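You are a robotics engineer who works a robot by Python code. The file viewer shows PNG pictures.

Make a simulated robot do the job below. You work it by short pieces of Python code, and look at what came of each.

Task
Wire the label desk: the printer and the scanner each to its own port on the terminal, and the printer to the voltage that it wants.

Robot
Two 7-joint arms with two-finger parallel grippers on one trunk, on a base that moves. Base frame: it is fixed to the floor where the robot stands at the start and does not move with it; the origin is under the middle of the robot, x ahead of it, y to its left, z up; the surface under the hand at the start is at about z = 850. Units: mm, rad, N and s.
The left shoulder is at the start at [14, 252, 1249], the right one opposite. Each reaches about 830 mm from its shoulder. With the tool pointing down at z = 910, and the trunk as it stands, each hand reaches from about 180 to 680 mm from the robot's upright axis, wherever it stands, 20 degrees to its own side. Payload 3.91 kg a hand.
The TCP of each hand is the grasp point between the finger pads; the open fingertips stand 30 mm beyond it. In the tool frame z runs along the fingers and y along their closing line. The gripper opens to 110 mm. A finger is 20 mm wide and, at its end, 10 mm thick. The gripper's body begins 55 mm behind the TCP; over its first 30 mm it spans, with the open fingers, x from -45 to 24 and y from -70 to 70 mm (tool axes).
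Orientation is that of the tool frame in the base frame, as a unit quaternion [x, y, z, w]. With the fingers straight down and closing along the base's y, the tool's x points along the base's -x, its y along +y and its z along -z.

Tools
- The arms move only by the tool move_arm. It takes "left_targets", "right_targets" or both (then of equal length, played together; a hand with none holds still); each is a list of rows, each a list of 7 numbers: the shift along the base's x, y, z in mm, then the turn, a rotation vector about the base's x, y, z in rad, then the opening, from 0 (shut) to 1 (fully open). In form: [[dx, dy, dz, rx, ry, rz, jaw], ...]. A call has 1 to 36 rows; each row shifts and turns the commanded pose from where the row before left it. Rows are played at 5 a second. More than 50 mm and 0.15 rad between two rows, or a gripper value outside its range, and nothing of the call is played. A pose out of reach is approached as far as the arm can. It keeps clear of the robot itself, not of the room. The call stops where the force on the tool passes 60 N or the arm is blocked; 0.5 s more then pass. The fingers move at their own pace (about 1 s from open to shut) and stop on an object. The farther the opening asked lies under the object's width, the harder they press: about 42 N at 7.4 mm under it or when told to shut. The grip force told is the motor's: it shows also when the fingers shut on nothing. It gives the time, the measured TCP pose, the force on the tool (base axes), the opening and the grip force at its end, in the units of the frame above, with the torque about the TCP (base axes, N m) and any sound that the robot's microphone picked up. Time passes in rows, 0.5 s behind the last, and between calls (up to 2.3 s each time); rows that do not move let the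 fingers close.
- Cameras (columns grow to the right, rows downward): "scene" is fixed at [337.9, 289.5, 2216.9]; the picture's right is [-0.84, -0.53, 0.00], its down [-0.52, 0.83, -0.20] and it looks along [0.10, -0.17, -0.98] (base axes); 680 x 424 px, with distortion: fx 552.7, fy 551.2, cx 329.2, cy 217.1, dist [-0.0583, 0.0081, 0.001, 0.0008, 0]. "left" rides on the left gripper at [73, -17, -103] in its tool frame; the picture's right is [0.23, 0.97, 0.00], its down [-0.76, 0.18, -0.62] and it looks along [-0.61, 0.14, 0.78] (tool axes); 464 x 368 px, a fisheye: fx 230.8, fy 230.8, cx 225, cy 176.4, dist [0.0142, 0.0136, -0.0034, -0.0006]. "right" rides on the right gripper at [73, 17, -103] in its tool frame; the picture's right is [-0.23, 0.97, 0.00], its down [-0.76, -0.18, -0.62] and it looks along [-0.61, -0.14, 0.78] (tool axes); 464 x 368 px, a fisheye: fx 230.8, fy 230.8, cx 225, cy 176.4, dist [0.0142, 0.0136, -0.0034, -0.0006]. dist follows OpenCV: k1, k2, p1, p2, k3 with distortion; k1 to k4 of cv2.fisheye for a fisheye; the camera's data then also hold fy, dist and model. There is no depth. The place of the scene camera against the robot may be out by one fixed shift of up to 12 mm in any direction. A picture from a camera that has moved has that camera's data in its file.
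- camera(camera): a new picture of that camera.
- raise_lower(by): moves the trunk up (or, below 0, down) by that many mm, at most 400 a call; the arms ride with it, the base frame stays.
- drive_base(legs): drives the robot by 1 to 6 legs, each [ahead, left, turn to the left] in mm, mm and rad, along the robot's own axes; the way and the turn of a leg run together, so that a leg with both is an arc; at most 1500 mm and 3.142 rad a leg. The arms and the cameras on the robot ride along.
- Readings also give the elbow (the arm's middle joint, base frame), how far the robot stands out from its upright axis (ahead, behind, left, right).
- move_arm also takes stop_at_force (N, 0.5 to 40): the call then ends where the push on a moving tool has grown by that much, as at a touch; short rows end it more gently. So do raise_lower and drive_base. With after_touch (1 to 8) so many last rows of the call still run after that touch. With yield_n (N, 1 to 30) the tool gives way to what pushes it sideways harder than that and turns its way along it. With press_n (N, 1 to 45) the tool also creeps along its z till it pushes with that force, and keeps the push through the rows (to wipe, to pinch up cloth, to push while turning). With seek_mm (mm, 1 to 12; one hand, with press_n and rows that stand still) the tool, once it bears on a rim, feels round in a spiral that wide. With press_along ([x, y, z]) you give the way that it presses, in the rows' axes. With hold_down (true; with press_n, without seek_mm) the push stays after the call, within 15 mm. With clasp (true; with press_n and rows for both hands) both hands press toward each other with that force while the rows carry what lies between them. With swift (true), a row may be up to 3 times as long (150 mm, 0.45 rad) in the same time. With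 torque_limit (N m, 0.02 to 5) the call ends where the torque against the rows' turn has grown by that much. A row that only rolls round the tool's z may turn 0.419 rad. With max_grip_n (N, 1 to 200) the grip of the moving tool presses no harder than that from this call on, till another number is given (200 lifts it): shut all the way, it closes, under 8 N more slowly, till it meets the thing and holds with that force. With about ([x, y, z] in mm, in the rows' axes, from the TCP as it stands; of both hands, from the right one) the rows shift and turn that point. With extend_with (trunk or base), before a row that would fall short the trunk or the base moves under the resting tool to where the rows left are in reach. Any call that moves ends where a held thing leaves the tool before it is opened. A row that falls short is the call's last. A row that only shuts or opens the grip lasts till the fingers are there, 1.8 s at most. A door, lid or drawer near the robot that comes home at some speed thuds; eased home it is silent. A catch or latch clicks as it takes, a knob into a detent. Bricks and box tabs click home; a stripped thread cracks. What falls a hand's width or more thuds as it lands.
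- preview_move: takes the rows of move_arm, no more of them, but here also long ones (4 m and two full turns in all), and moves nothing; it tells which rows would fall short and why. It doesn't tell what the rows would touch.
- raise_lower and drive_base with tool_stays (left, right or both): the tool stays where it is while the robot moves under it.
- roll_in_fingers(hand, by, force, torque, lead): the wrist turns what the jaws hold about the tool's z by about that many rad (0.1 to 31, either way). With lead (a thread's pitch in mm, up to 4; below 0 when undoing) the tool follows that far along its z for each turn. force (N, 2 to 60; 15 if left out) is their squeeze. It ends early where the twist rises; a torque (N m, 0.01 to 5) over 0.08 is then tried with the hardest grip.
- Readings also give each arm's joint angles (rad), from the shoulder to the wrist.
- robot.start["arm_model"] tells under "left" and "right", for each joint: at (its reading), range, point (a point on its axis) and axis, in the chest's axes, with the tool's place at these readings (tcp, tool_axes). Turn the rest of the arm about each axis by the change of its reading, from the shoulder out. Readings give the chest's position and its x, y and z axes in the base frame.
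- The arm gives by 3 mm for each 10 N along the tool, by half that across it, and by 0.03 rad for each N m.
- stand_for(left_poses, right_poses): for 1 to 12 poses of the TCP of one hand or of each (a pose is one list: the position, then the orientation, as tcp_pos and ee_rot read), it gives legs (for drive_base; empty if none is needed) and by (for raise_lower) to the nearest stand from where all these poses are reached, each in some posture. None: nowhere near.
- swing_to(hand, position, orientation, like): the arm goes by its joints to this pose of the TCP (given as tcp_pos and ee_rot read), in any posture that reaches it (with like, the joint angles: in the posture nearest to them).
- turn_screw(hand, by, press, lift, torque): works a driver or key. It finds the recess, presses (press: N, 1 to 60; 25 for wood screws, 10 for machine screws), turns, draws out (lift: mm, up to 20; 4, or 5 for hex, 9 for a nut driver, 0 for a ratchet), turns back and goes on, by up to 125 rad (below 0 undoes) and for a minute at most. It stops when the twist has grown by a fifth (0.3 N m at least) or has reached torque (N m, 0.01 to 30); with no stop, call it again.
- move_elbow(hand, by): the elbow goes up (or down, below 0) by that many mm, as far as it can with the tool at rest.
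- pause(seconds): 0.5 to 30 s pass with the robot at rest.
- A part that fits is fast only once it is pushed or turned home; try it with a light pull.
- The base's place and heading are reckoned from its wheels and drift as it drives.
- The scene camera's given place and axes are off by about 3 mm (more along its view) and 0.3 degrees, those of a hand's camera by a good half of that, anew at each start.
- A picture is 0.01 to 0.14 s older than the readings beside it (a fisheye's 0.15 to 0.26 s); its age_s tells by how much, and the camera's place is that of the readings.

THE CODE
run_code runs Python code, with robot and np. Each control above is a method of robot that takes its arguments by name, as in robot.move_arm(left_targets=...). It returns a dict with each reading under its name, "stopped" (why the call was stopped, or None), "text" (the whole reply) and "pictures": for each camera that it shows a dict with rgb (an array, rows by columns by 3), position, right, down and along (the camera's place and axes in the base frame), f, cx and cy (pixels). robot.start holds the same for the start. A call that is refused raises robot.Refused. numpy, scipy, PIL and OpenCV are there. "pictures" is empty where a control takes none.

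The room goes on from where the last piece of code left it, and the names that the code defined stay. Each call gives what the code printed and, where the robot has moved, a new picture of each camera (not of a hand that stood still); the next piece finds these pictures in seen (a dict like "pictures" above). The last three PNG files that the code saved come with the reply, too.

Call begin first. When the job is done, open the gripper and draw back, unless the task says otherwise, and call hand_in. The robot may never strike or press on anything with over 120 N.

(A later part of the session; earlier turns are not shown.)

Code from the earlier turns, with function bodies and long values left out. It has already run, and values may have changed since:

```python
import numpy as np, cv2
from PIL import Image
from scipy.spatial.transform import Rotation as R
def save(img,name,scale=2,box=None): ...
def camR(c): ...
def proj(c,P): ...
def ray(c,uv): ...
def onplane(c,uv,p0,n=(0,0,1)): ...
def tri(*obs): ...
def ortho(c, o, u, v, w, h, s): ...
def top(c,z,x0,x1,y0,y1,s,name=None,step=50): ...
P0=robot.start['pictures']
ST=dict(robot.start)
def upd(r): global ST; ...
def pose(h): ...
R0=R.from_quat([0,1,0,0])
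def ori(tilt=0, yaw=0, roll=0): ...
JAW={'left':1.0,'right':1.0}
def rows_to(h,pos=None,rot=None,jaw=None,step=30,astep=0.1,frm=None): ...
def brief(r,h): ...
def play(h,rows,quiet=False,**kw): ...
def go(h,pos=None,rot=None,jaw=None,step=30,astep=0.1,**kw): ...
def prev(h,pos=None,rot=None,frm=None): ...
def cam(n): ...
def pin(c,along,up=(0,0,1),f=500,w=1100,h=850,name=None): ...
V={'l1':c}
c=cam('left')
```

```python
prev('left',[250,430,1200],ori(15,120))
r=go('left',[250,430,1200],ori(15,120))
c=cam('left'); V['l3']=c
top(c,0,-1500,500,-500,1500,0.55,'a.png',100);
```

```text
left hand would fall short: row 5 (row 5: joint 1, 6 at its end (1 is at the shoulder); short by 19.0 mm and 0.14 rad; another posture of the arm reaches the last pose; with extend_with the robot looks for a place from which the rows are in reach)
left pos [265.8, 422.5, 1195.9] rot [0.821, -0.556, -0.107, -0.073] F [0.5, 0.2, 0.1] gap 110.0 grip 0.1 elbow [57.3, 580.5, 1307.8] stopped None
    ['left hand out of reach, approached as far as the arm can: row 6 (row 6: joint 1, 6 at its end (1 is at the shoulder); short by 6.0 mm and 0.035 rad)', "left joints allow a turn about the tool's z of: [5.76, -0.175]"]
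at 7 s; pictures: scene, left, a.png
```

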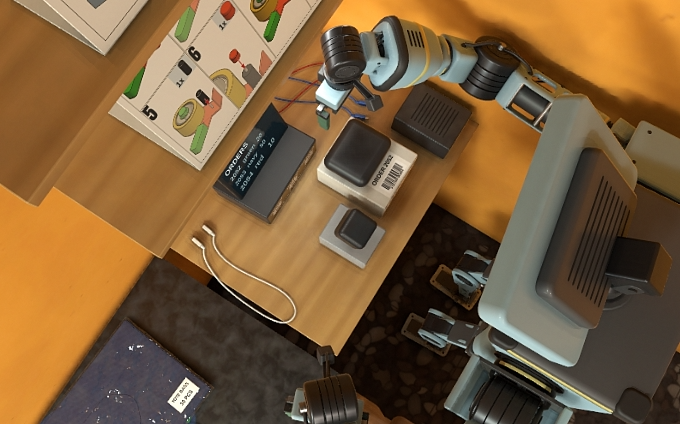

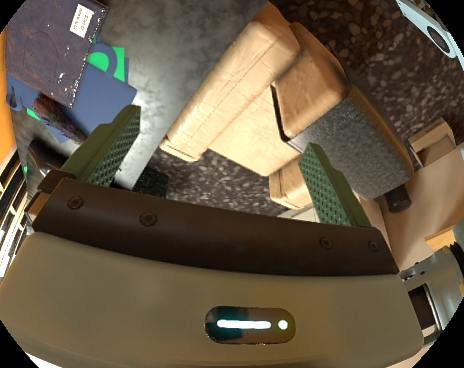

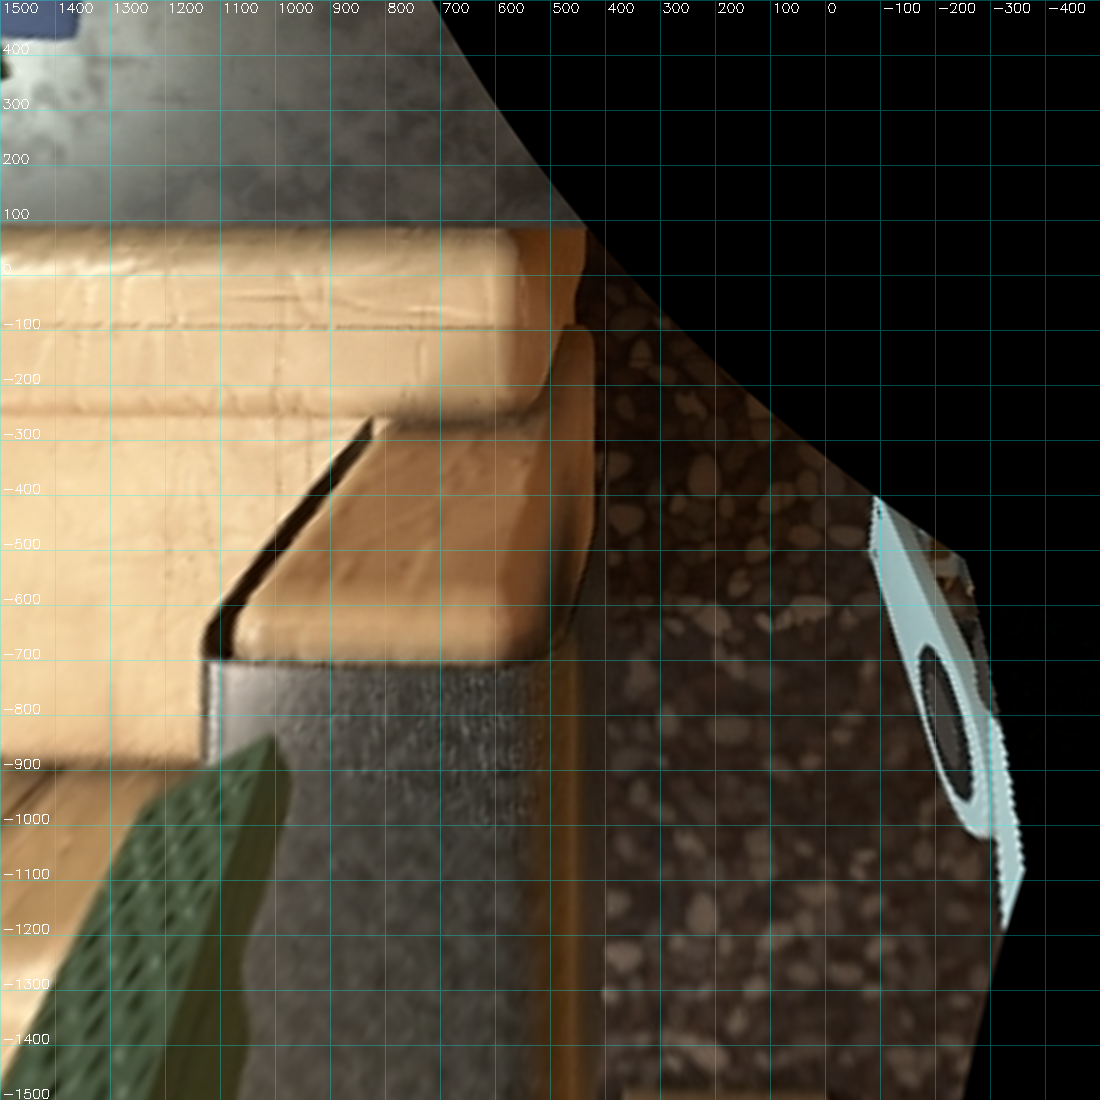

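```python
r=go('left',[430,200,1180],ori(0,0))
r=upd(robot.drive_base(legs=[[-60,70,0],[-140,0,0]]))
print(r['text'])
V['l4']=cam('left');V['r4']=cam('right');V['s4']=cam('scene')
pin(V['l4'],[1,-0.4,-1],f=600,w=1300,h=900,name='a.png')
pin(V['r4'],[1,-0.3,-1.3],f=600,w=1300,h=900,name='b.png');
```

```text
left pos [430.8, 198.7, 1177.0] rot [0.002, 1.0, -0.002, 0.006] F [-0.7, 1.0, 0.4] gap 110.0 grip 0.1 elbow [254.6, 451.5, 1368.7] stopped None
    ["left joints allow a turn about the tool's z of: [4.014, -2.269]"]
t: 14.1
left_tcp_pos: [224.4, 271.0, 1178.1]
left_ee_rot: [0.001, 1.0, -0.002, 0.006]
left_wrist_force: [-0.2, 0.2, 0.7]
left_wrist_torque: [0.02, 0.01, 0.0]
left_finger_gap: 110.0
left_gripper_force: 0.1
left_joint angles: [2.238, 0.733, -1.857, 1.843, 1.927, -1.522, 1.049]
left_elbow: [44.6, 523.2, 1367.6]
right_tcp_pos: [361.9, -41.7, 1157.2]
right_ee_rot: [0.001, 1.0, 0.0, 0.0]
right_wrist_force: [-0.4, -0.2, 0.1]
right_wrist_torque: [0.03, -0.01, 0.0]
right_finger_gap: 109.9
right_gripper_force: 0.0
right_joint angles: [1.635, 0.188, -0.993, 1.072, 1.183, -1.995, 0.768]
right_elbow: [135.2, -219.9, 1230.0]
trunk travel left (down, up): [-503.0, 11.0]
robot x, y, heading: [-209.5, 72.5, 0.002]
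stands out: [622.0, 280.0, 526.0, 371.0]
chest position: [-212.3, 70.7, 1252.9]
chest axes: [[0.9851, -0.0003, -0.1721], [0.0003, 1.0, -0.0001], [0.1721, 0.0, 0.9851]]
at 14 s; pictures: scene, right, left, a.png, b.png
```

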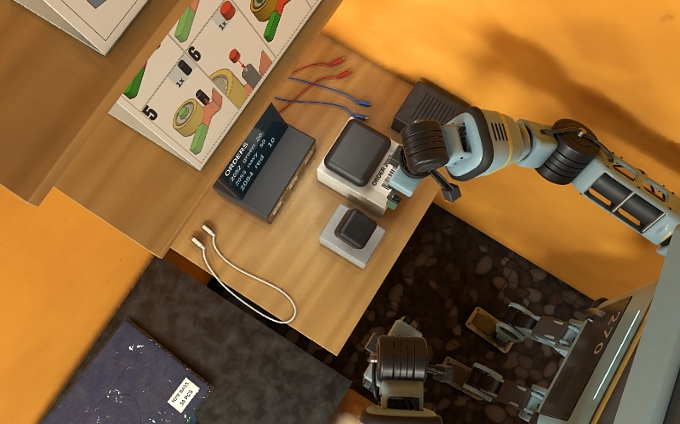

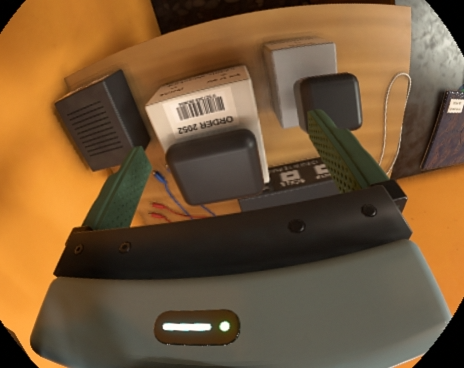

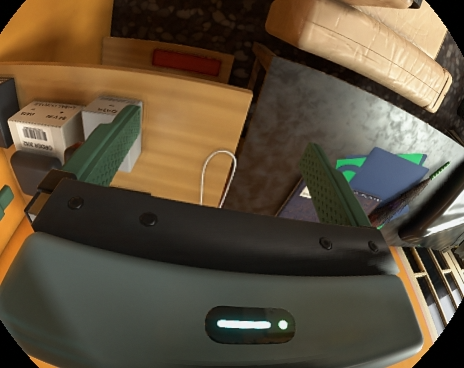

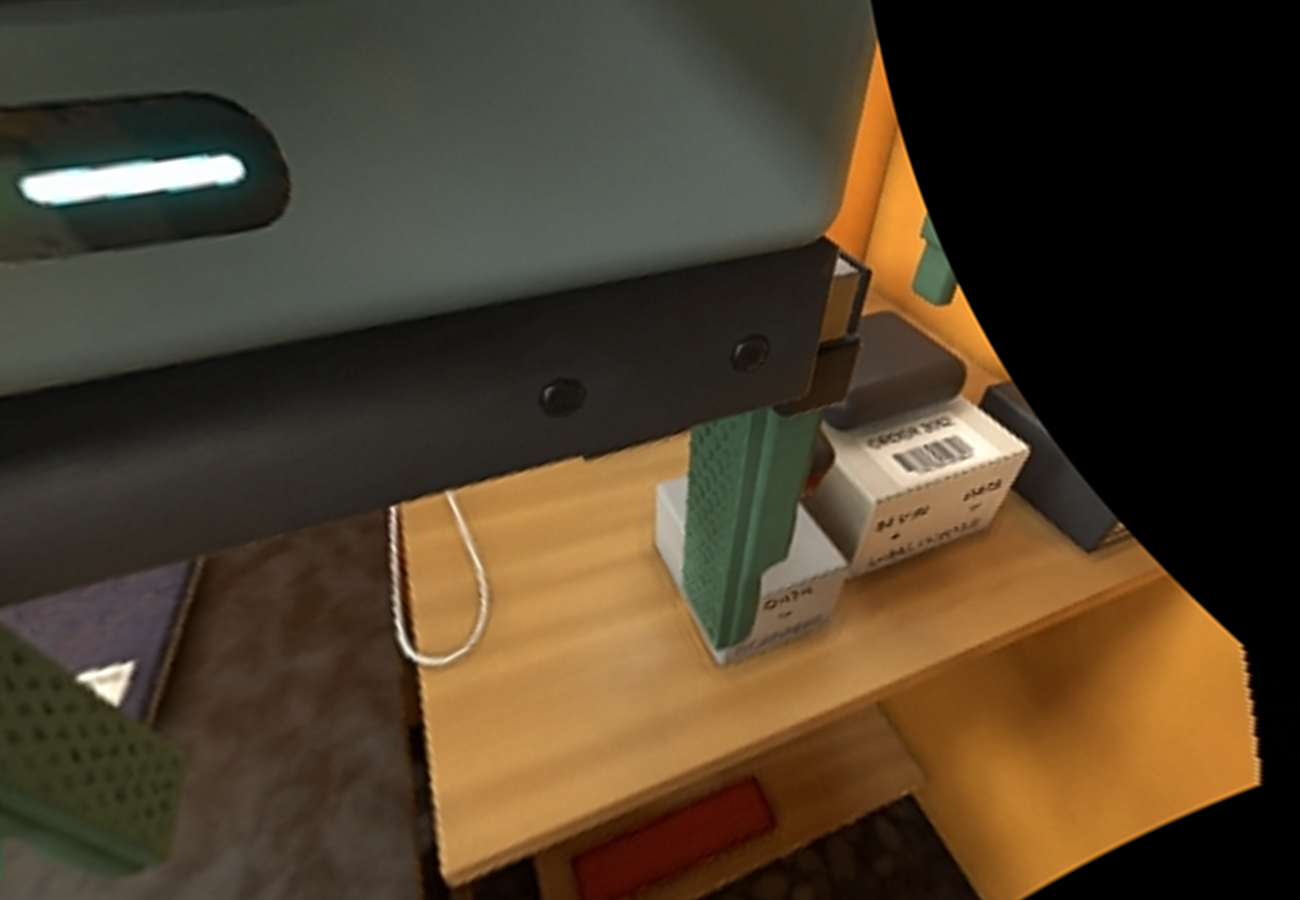

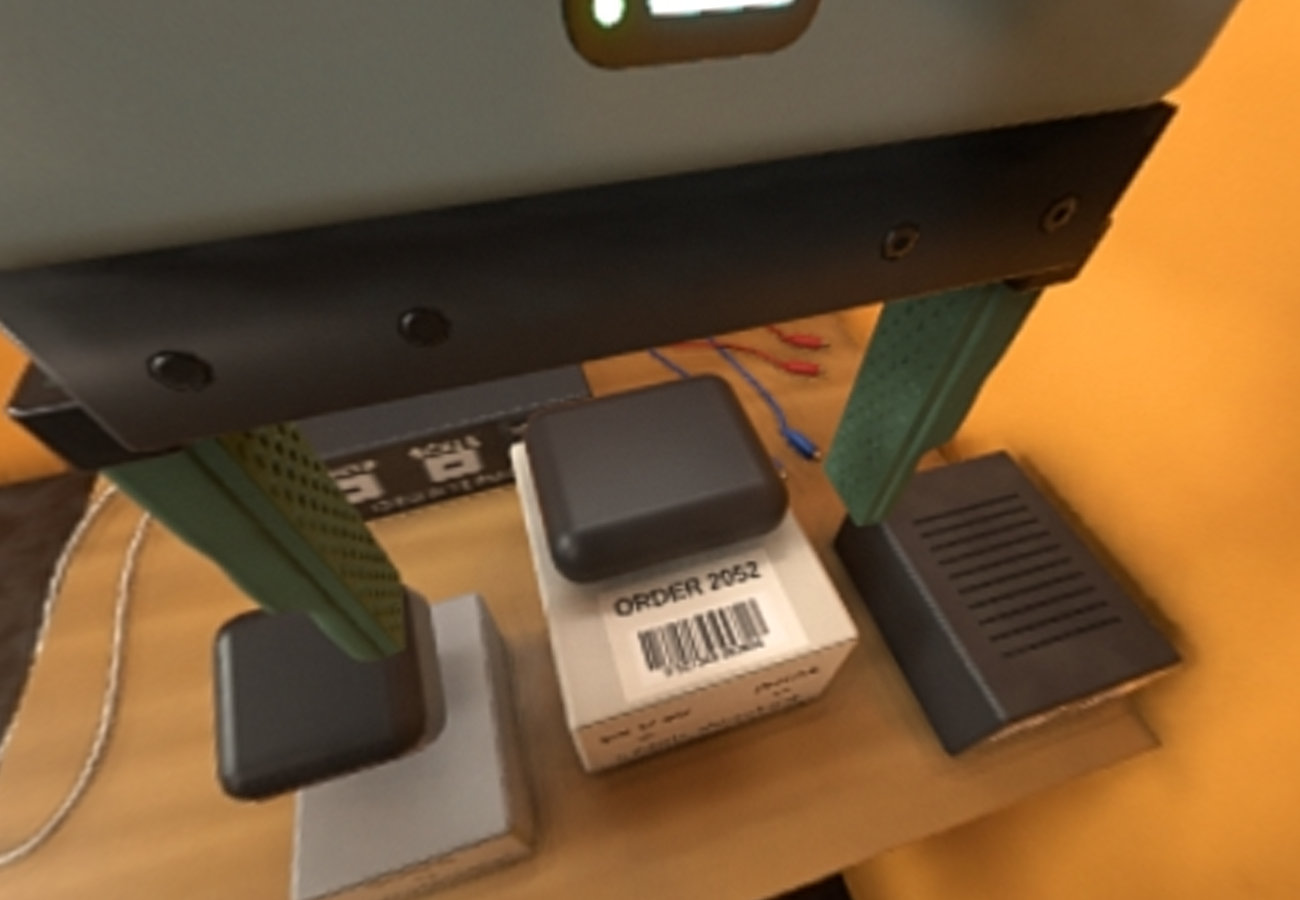

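```python
r=prev('right',[270,-80,990],ori(30)); print(r.keys())
def gosafe(h,pos=None,rot=None,jaw=None,n=3,ylim=-270,**kw):
    rows=rows_to(h,pos,rot,jaw,kw.pop('step',30),kw.pop('astep',0.1))
    for i in range(0,len(rows),n):
        r=play(h,rows[i:i+n],quiet=True,**kw)
        if r['stopped'] or 'out of reach' in r['text']: print(r['text']); break
        if ST['right_elbow'][1]<ylim: print('ELBOW near wall'); break
    brief(r,h); return r
r=gosafe('right',[290,-50,1130],ori(15))
```

```text
every row is in reach
dict_keys(['stopped', 'text', 'every row is in reach', 'pictures'])
t: 15.2
left_tcp_pos: [223.8, 271.0, 1177.4]
left_ee_rot: [0.001, 1.0, -0.002, 0.006]
left_wrist_force: [0.3, -1.5, -0.1]
left_wrist_torque: [0.0, 0.0, -0.02]
left_finger_gap: 110.0
left_gripper_force: 0.1
left_joint angles: [2.239, 0.733, -1.857, 1.843, 1.927, -1.522, 1.051]
left_elbow: [44.6, 523.2, 1367.6]
right_tcp_pos: [299.9, -47.2, 1131.8]
right_ee_rot: [-0.001, 0.994, -0.003, 0.112]
right_wrist_force: [0.1, 0.5, 0.4]
right_wrist_torque: [0.01, 0.01, 0.02]
right_finger_gap: 109.9
right_gripper_force: 0.1
right_joint angles: [1.63, 0.463, -1.216, 1.665, 1.281, -1.794, 1.114]
right_elbow: [115.8, -308.9, 1225.0]
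right joints allow a turn about the tool's z of: [1.92, -4.014]
the right forearm leant on something, up to 27 N
trunk travel left (down, up): [-503.0, 11.0]
robot x, y, heading: [-209.7, 72.5, 0.002]
stands out: [537.0, 280.0, 527.0, 448.0]
chest position: [-214.4, 71.0, 1252.6]
chest axes: [[0.9851, -0.0004, -0.172], [0.0003, 1.0, -0.0006], [0.172, 0.0005, 0.9851]]
stops so far: 1
stopped in row 3 (right hand): the arm was blocked (forearm on something outside); the commanded pose is now the measured one
right pos [299.9, -47.2, 1131.8] rot [-0.001, 0.994, -0.003, 0.112] F [0.1, 0.5, 0.4] gap 109.9 grip 0.1 elbow [115.8, -308.9, 1225.0] stopped stopped in row 3 (right hand): the arm was blocked (forearm on something outside); the commanded pose is now the measured one
at 15 s; pictures: scene, right
```

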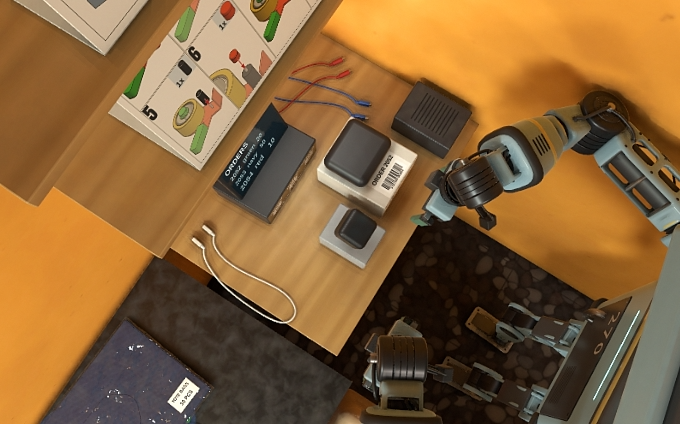

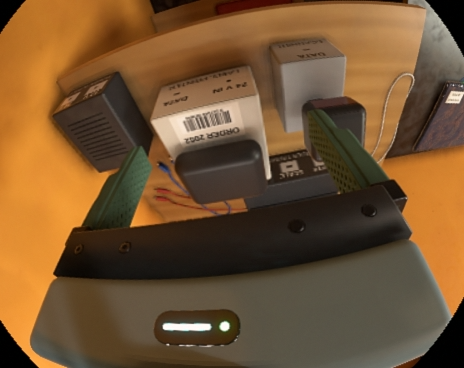

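```python
r=go('right',[335,-44,1146],ori(6),step=12,astep=0.04)
r=upd(robot.move_elbow(hand='right',by=-60)); print(r['text'])
```

```text
right pos [333.7, -42.7, 1147.0] rot [0.0, 0.999, 0.001, 0.053] F [0.3, 0.2, 0.3] gap 109.9 grip 0.2 elbow [127.1, -275.2, 1250.8] stopped None
    ["right joints allow a turn about the tool's z of: [2.094, -3.84]", 'the right forearm leant on something, up to 5 N', 'stops so far: 1']
t: 17.8
left_tcp_pos: [223.6, 269.6, 1176.8]
left_ee_rot: [0.001, 1.0, -0.002, 0.006]
left_wrist_force: [0.4, 0.6, 0.5]
left_wrist_torque: [0.03, -0.02, -0.02]
left_finger_gap: 110.0
left_gripper_force: 0.1
left_joint angles: [2.236, 0.733, -1.859, 1.841, 1.927, -1.522, 1.049]
left_elbow: [45.9, 528.9, 1372.1]
right_tcp_pos: [334.0, -42.5, 1147.0]
right_ee_rot: [0.0, 0.999, 0.001, 0.052]
right_wrist_force: [-0.2, 0.0, 0.1]
right_wrist_torque: [-0.02, 0.0, 0.01]
right_finger_gap: 109.9
right_gripper_force: 0.0
right_joint angles: [1.525, 0.274, -0.937, 1.372, 1.122, -2.007, 0.895]
right_elbow: [129.9, -246.4, 1197.3]
trunk travel left (down, up): [-503.0, 11.0]
robot x, y, heading: [-209.7, 72.5, 0.002]
stands out: [579.0, 280.0, 526.0, 398.0]
chest position: [-214.4, 70.9, 1254.0]
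chest axes: [[0.9855, -0.0003, -0.1697], [0.0003, 1.0, 0.0], [0.1697, 0.0, 0.9855]]
stops so far: 1
at 18 s; pictures: scene, right
```

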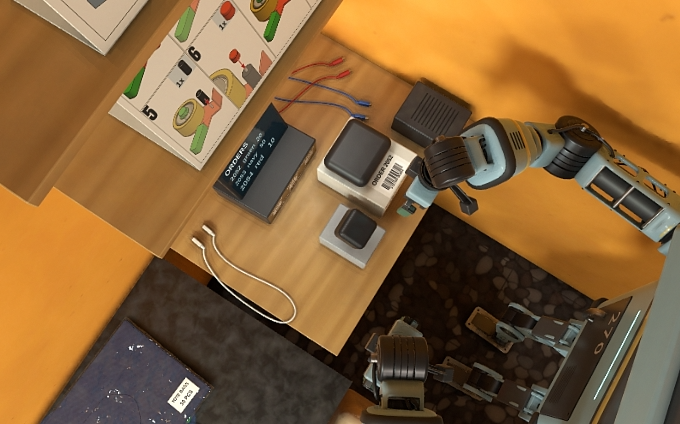

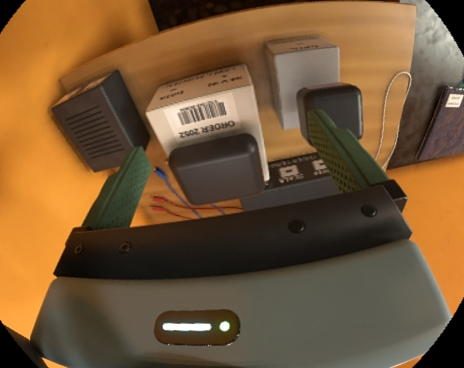

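```python
AM=robot.start['arm_model']
def fk_chest(h,q):
    m=AM[h]; Rm=np.eye(3); t=np.zeros(3); pts=[]
    for i in range(7):
        p=np.array(m['point'][i]); a=np.array(m['axis'][i]); a=a/np.linalg.norm(a)
        pts.append(Rm@p+t)
        Ri=R.from_rotvec(a*(q[i]-m['at'][i])).as_matrix()
        t=Rm@(p-Ri@p)+t; Rm=Rm@Ri
    return np.array(pts), Rm@np.array(m['tcp'])+t, Rm@np.array(m['tool_axes']).T
def chest():
    return np.array(ST['chest position']), np.array(ST['chest axes']).T
def fk(h,q=None,ch=None):
    if q is None: q=ST[h+'_joint angles']
    cp,cR=ch if ch is not None else chest()
    pts,tcp,Rt=fk_chest(h,q)
    return pts@cR.T+cp, cR@tcp+cp, cR@Rt
for h in ('left','right'):
    pts,tcp,Rt=fk(h); print(h,pts.round(0),tcp.round(1),ST[h+'_tcp_pos'],R.from_matrix(Rt).as_quat().round(3))
    print(np.linalg.norm(pts[3]-pts[1]),np.linalg.norm(pts[5]-pts[3]),np.linalg.norm(tcp-pts[5]))
V['r5']=cam('right')
save(V['r5']['rgb'],'a.png',3)
save(V['s4']['rgb'],'b.png',5,(190,20,480,280))
```

```text
left [[-195.  253. 1251.]
 [-195.  323. 1251.]
 [-129.  390. 1286.]
 [  44.  524. 1370.]
 [ 118.  453. 1376.]
 [ 222.  272. 1367.]
 [ 223.  272. 1312.]] [ 223.8  271.3 1177.5] [223.6, 269.6, 1176.8] [-0.001  1.    -0.001  0.005]
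334.13025173495583 308.6205445541343 189.95036851573087
right [[-195. -111. 1251.]
 [-195. -181. 1251.]
 [-101. -208. 1230.]
 [ 128. -248. 1198.]
 [ 205. -191. 1236.]
 [ 313.  -43. 1336.]
 [ 319.  -43. 1281.]] [ 333.1  -42.9 1147.2] [334.0, -42.5, 1147.0] [-0.001  0.999  0.001  0.052]
334.1937202118239 308.62403374810043 189.93246687241208
at 18 s; pictures: a.png, b.png
```

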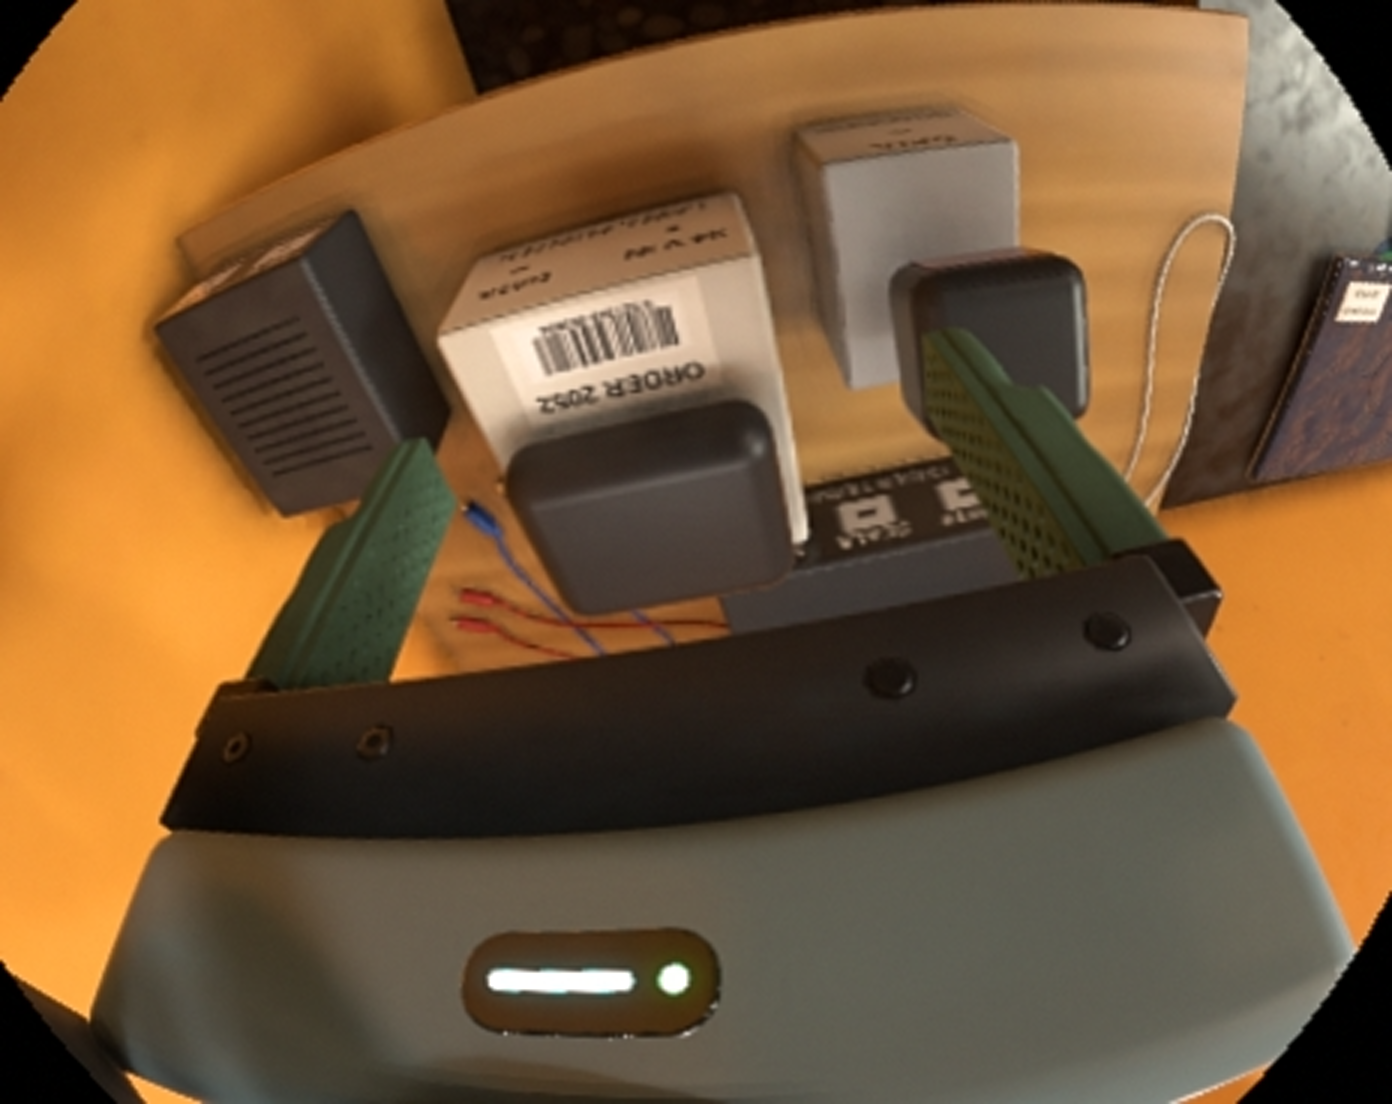

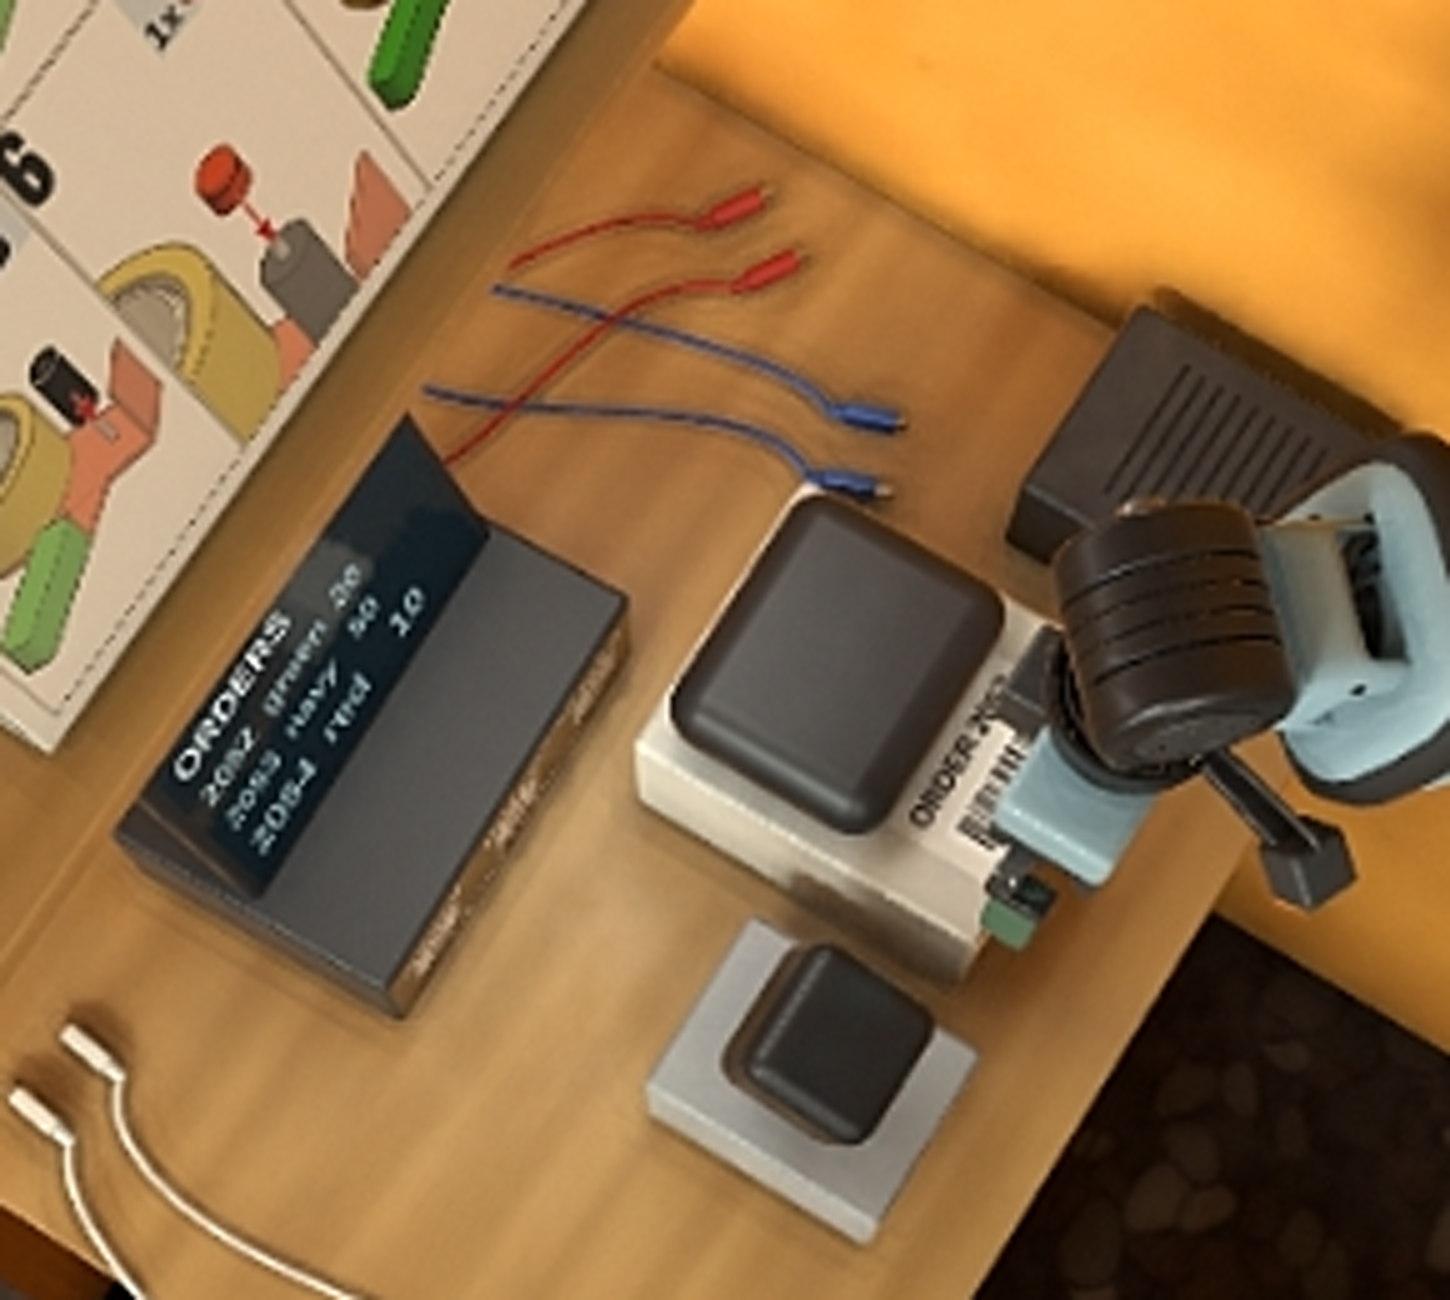

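```python
def px(u,v,s,o=(0,0)): return ((u+.5)/s-.5+o[0],(v+.5)/s-.5+o[1])
S=lambda u,v:(V['s4'],px(u,v,5,(190,20)))
R5=lambda u,v:(V['r5'],px(u,v,3))
RS=lambda u,v:(P0['right'],px(u,v,3))
LS=lambda u,v:(P0['left'],px(u,v,3))
print('term FL bot',tri(S(402,1020),RS(1100,183),LS(588,348)))
print('term FL top',tri(S(385,985),RS(1172,222),LS(578,402)))
print('term FR top',tri(S(627,597),RS(775,283),LS(243,358)))
print('prn BL bot',tri(S(640,805),LS(377,265)))
print('prn BL top',tri(S(636,740),LS(315,315),RS(900,177),R5(808,540)))
print('prn BR top',tri(S(806,485),RS(562,248)))
print('prn FL bot',tri(S(965,980),R5(738,194)))
for n,p,z in [('prn FL top',(755,252),940),('prn FR top',(440,338),940),('prn FR bot',(482,255),850),('psu FL bot',(352,210),850)]: print(n,onplane(*R5(*p),z).round(1))
print('scn FL top',tri(S(875,1217),R5(1017,140)))
print('scn FR top',tri(S(978,1053),R5(826,165)))
print('scn BR top',tri(S(757,920),R5(852,388),LS(392,162)))
print('term BL top',onplane(*S(115,835),915))
# armchair
L2=lambda u,v:(V['l2'],(u,v)); L3=lambda u,v:(V['l3'],(u,v))
save(V['l2']['rgb'],'a.png',3); save(V['l3']['rgb'],'b.png',3); save(V['l4']['rgb'],'c.png',3)
```

```text
term FL bot (array([598.8, 152. , 854.5]), [1.7, 0.7, 2.1])
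term FL top (array([600.9, 152.3, 932.8]), [1.4, 1.6, 2.2])
term FR top (array([607. , -73. , 936.2]), [1.2, 1.0, 2.1])
prn BL bot (array([557.2,  -3.7, 865.2]), [0.9, 0.9])
prn BL top (array([561.7,  -9.5, 948.5]), [2.0, 1.9, 1.4, 3.2])
prn BR top (array([ 563.1, -163.6,  951.4]), [0.6, 0.6])
prn FL bot (array([370.1, -11.1, 867. ]), [2.6, 2.6])
prn FL top [374.5 -10.1 940. ]
prn FR top [ 378.4 -168.7  940. ]
prn FR bot [ 371.3 -163.   850. ]
psu FL bot [ 316.8 -229.1  850. ]
scn FL top (array([343.9, 122.1, 930.9]), [3.5, 3.5])
scn FR top (array([344.9,  28.9, 927.2]), [2.4, 2.4])
scn BR top (array([468.8,  28.5, 930.4]), [0.9, 2.4, 2.6])
term BL top [757.99348843 157.26011143 915.        ]
at 18 s; pictures: a.png, b.png, c.png
```

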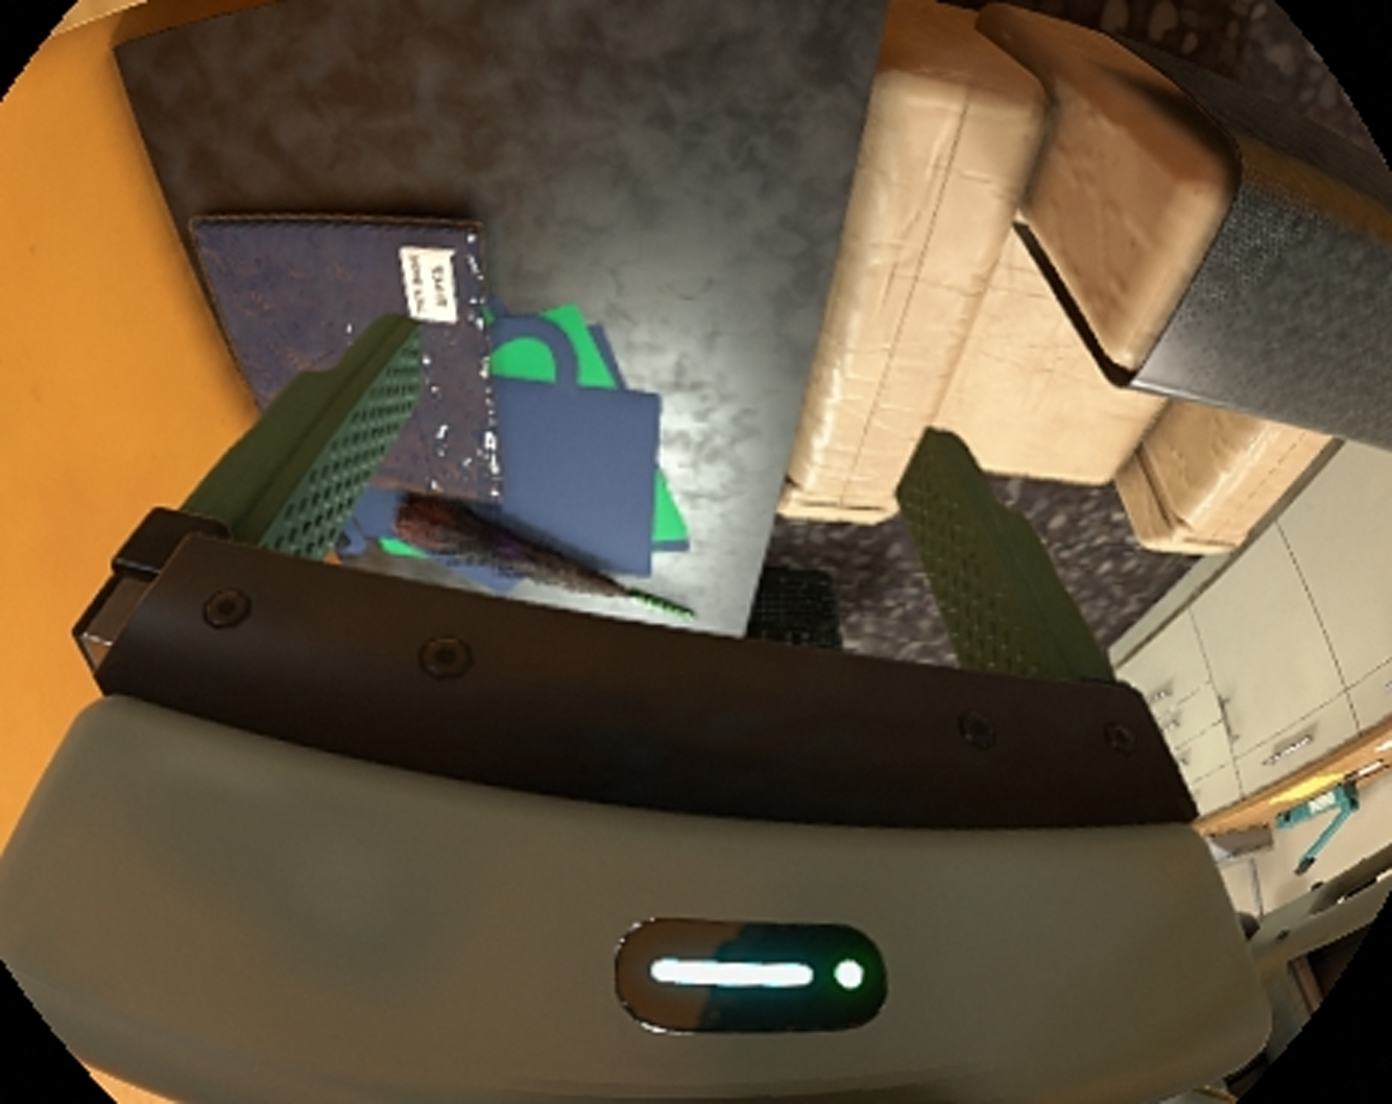

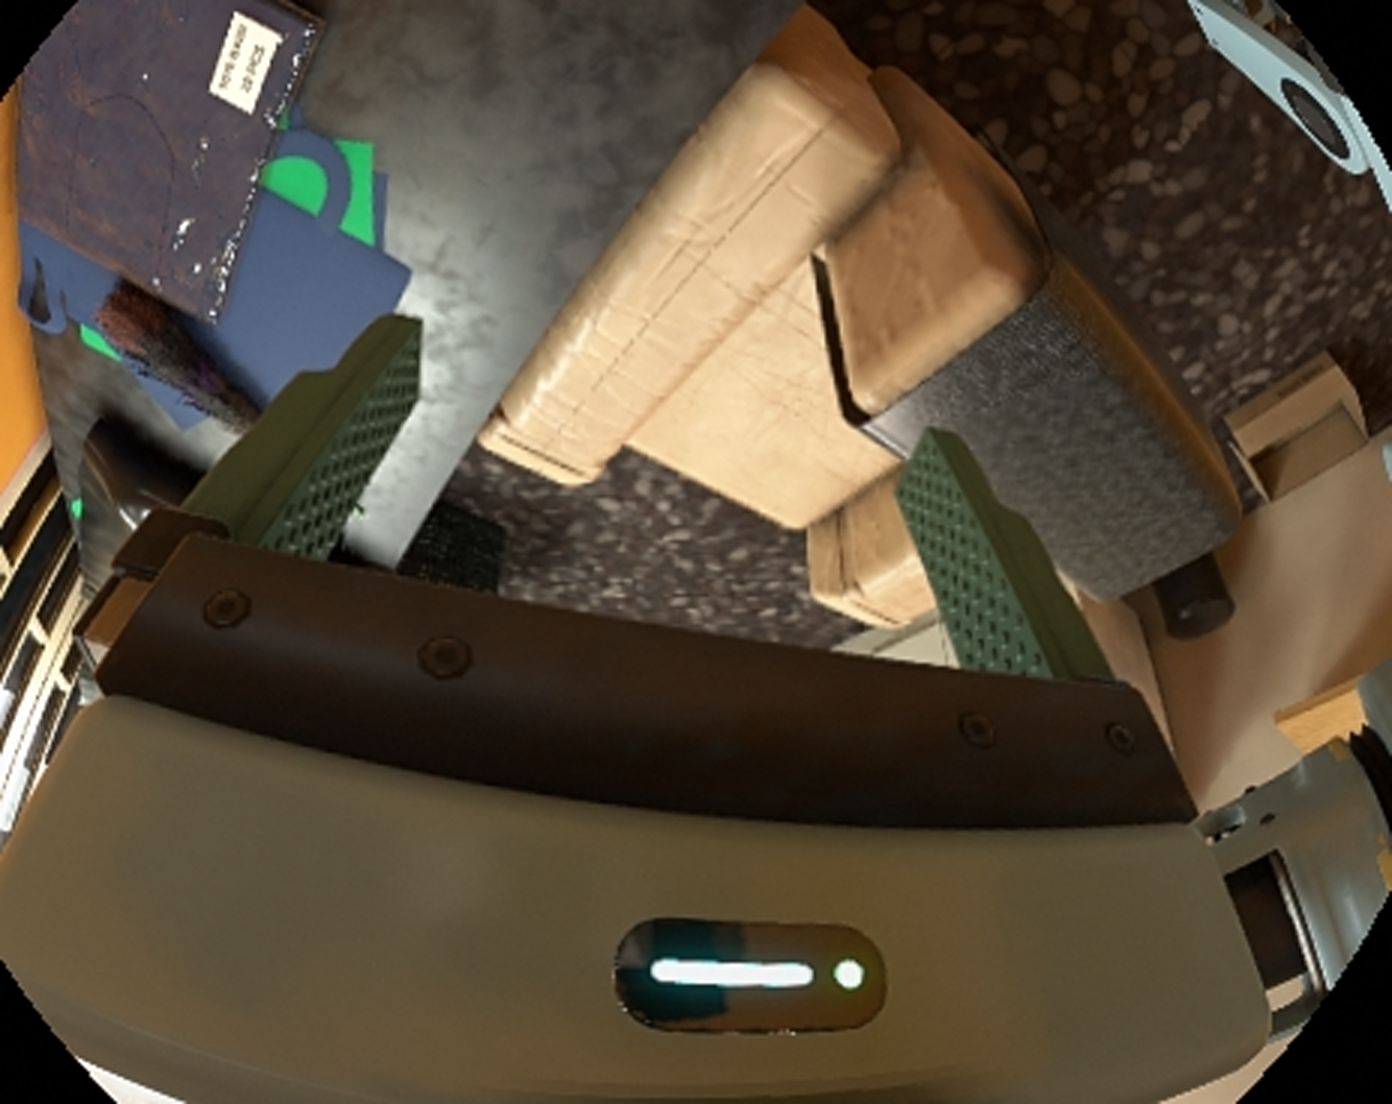

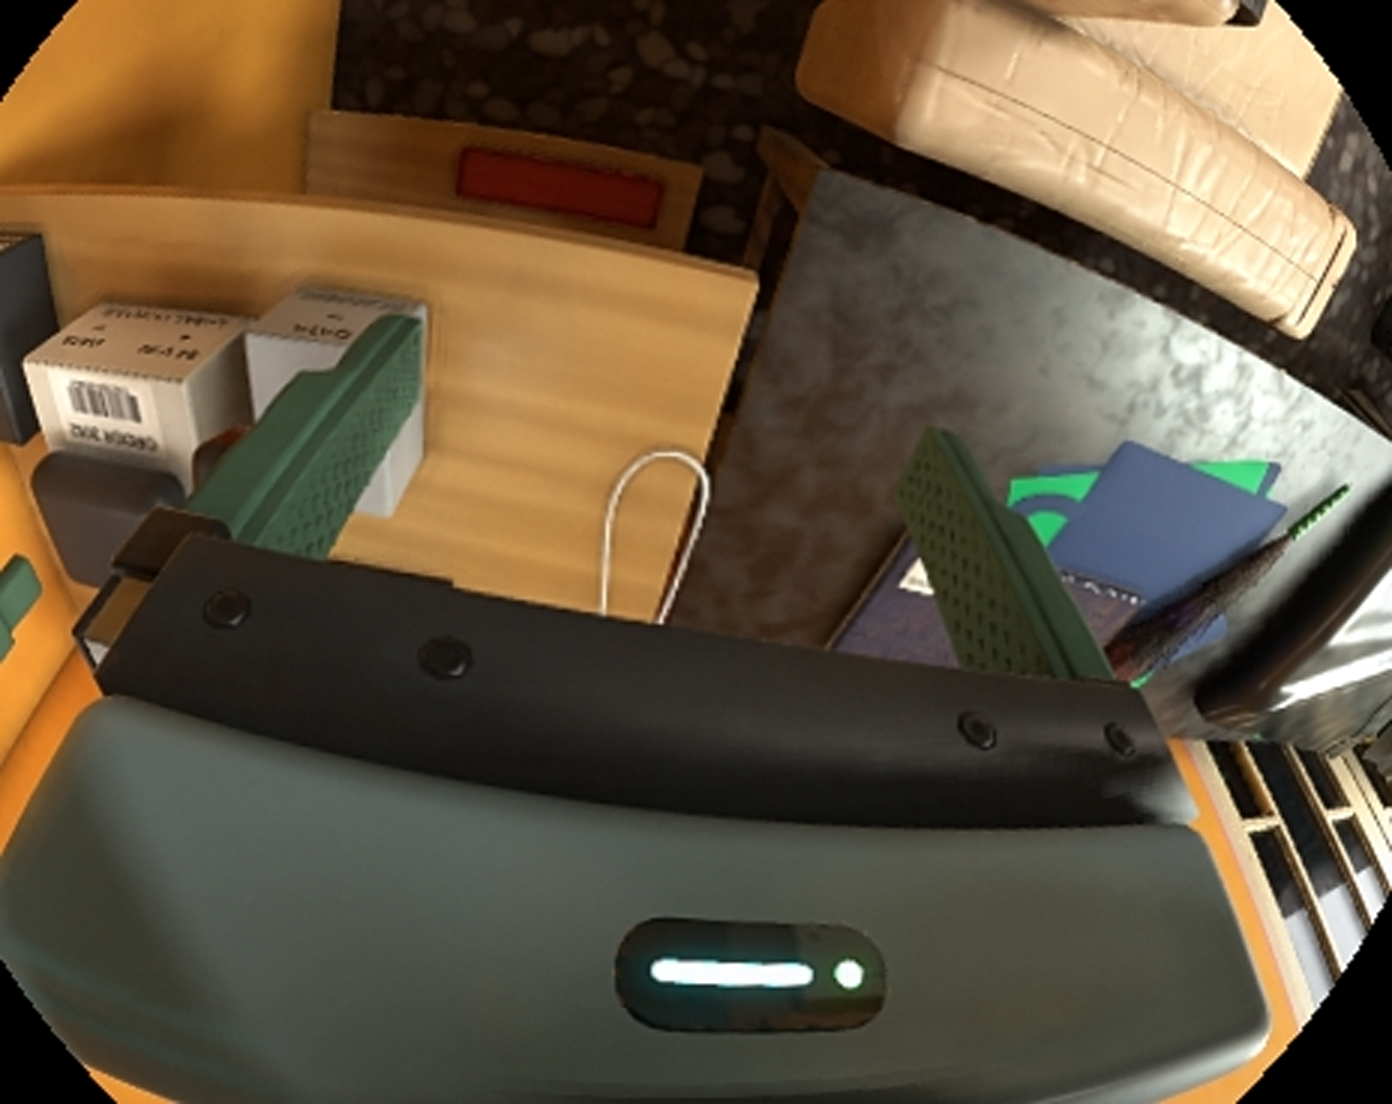

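```python
L2=lambda u,v:(V['l2'],px(u,v,3)); L3=lambda u,v:(V['l3'],px(u,v,3)); L4=lambda u,v:(V['l4'],px(u,v,3))
print('chair back top',tri(L2(1128,380),L3(858,422)))
print('chair back corner',tri(L2(1238,165),L3(1050,255)))
print('arm rest',tri(L2(968,88),L3(840,105),L4(915,62)))
print('table corner',onplane(*L4(822,168),720), 'label',tri(L2(402,248),L3(235,12)))
def elbow_worst(h,pos,rot,S_=None):
    if S_ is None: S_=fk(h)[0][1]
    W=np.array(pos)-190*rot.as_matrix()[:,2]
    d=W-S_; D=np.linalg.norm(d); n=d/D; a,b=334.2,308.6
    if D>=a+b: return dict(D=round(D),ymin=round((S_+n*a)[1]),W=W.round())
    l=(a*a-b*b+D*D)/(2*D); rr=np.sqrt(max(a*a-l*l,0)); c=S_+n*l
    return dict(D=round(D),ymin=round(c[1]-rr*np.sqrt(1-n[1]**2)),W=W.round())
for S_ in ([-195,-181,1251],[-385,-120,1251],[-385,-100,1251]):
    for p,t in (([270,-80,960],30),([250,-250,960],30),([270,60,960],30)):
        print(S_,p,elbow_worst('right',p,ori(t),np.array(S_,float)))
```

```text
chair back top (array([ 17.9, 563.7, 901.2]), [5.7, 5.7])
chair back corner (array([ 97. , 367.3, 990.4]), [3.2, 3.2])
arm rest (array([101.4, 451.5, 625.9]), [4.9, 11.0, 6.1])
table corner [211.2755754  382.43010126 720.        ] label (array([543.2, 548.3, 845.8]), [5.2, 5.2])
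[-195, -181, 1251] [270, -80, 960] {'D': 404, 'ymin': -367, 'W': array([ 175.,  -80., 1125.])}
[-195, -181, 1251] [250, -250, 960] {'D': 378, 'ymin': -474, 'W': array([ 155., -250., 1125.])}
[-195, -181, 1251] [270, 60, 960] {'D': 459, 'ymin': -242, 'W': array([ 175.,   60., 1125.])}
[-385, -120, 1251] [270, -80, 960] {'D': 575, 'ymin': -242, 'W': array([ 175.,  -80., 1125.])}
[-385, -120, 1251] [250, -250, 960] {'D': 570, 'ymin': -333, 'W': array([ 155., -250., 1125.])}
[-385, -120, 1251] [270, 60, 960] {'D': 602, 'ymin': -134, 'W': array([ 175.,   60., 1125.])}
[-385, -100, 1251] [270, -80, 960] {'D': 574, 'ymin': -233, 'W': array([ 175.,  -80., 1125.])}
[-385, -100, 1251] [250, -250, 960] {'D': 575, 'ymin': -318, 'W': array([ 155., -250., 1125.])}
[-385, -100, 1251] [270, 60, 960] {'D': 596, 'ymin': -132, 'W': array([ 175.,   60., 1125.])}
at 18 s; pictures: none, as the robot has not moved
```

```python
r=upd(robot.drive_base(legs=[[-190,55,0]],stop_at_force=15)); print(r['stopped'],r['robot x, y, heading'],r['right_tcp_pos'],r['right_elbow'],r['text'][-200:])
def pathcheck(h,rows):
    p,rt=pose(h); S_=fk(h)[0][1]; out=[]
    for q in rows:
        p=p+np.array(q[:3]); rt=R.from_rotvec(q[3:6])*rt
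        e=elbow_worst(h,p,rt,S_); out.append((e['D'],e['ymin']))
    return out
def gor(pos=None,rot=None,jaw=None,lim=-292,**kw):
    rows=rows_to('right',pos,rot,jaw,kw.pop('step',25),kw.pop('astep',0.08))
    pc=pathcheck('right',rows)
    if min(y for D,y in pc)<lim: print('REFUSED by my check',pc); return None
    return play('right',rows,**kw)
r=gor([270,-30,1080],ori(20))
if r and not r['stopped']: r=gor([275,-90,965],ori(30))
V['r6']=cam('right')
pin(V['r6'],[1,0,-0.7],f=700,w=1400,h=900,name='a.png');
```

```text
None [-394.8, 125.4, -0.001] [141.9, 11.6, 1147.4] [-62.7, -192.7, 1197.8] 125.4, -0.001]
stands out: [580.0, 280.0, 525.0, 399.0]
chest position: [-404.6, 125.5, 1254.9]
chest axes: [[0.9854, 0.001, -0.1703], [-0.001, 1.0, 0.0003], [0.1703, -0.0001, 0.9854]]
stops so far: 1
right pos [269.7, -29.8, 1078.0] rot [-0.001, 0.985, 0.0, 0.174] F [0.7, -0.1, -0.1] gap 109.9 grip 0.1 elbow [-58.4, -180.6, 1206.4] stopped None
    ["right joints allow a turn about the tool's z of: [2.967, -3.665]", 'stops so far: 1']
right pos [274.9, -89.5, 968.9] rot [0.001, 0.966, 0.0, 0.258] F [-0.3, -0.6, -1.0] gap 109.9 grip 0.0 elbow [-92.1, -235.2, 1134.0] stopped None
    ["right joints allow a turn about the tool's z of: [3.142, -3.84]", 'stops so far: 1']
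at 26 s; pictures: scene, right, left, a.png
```

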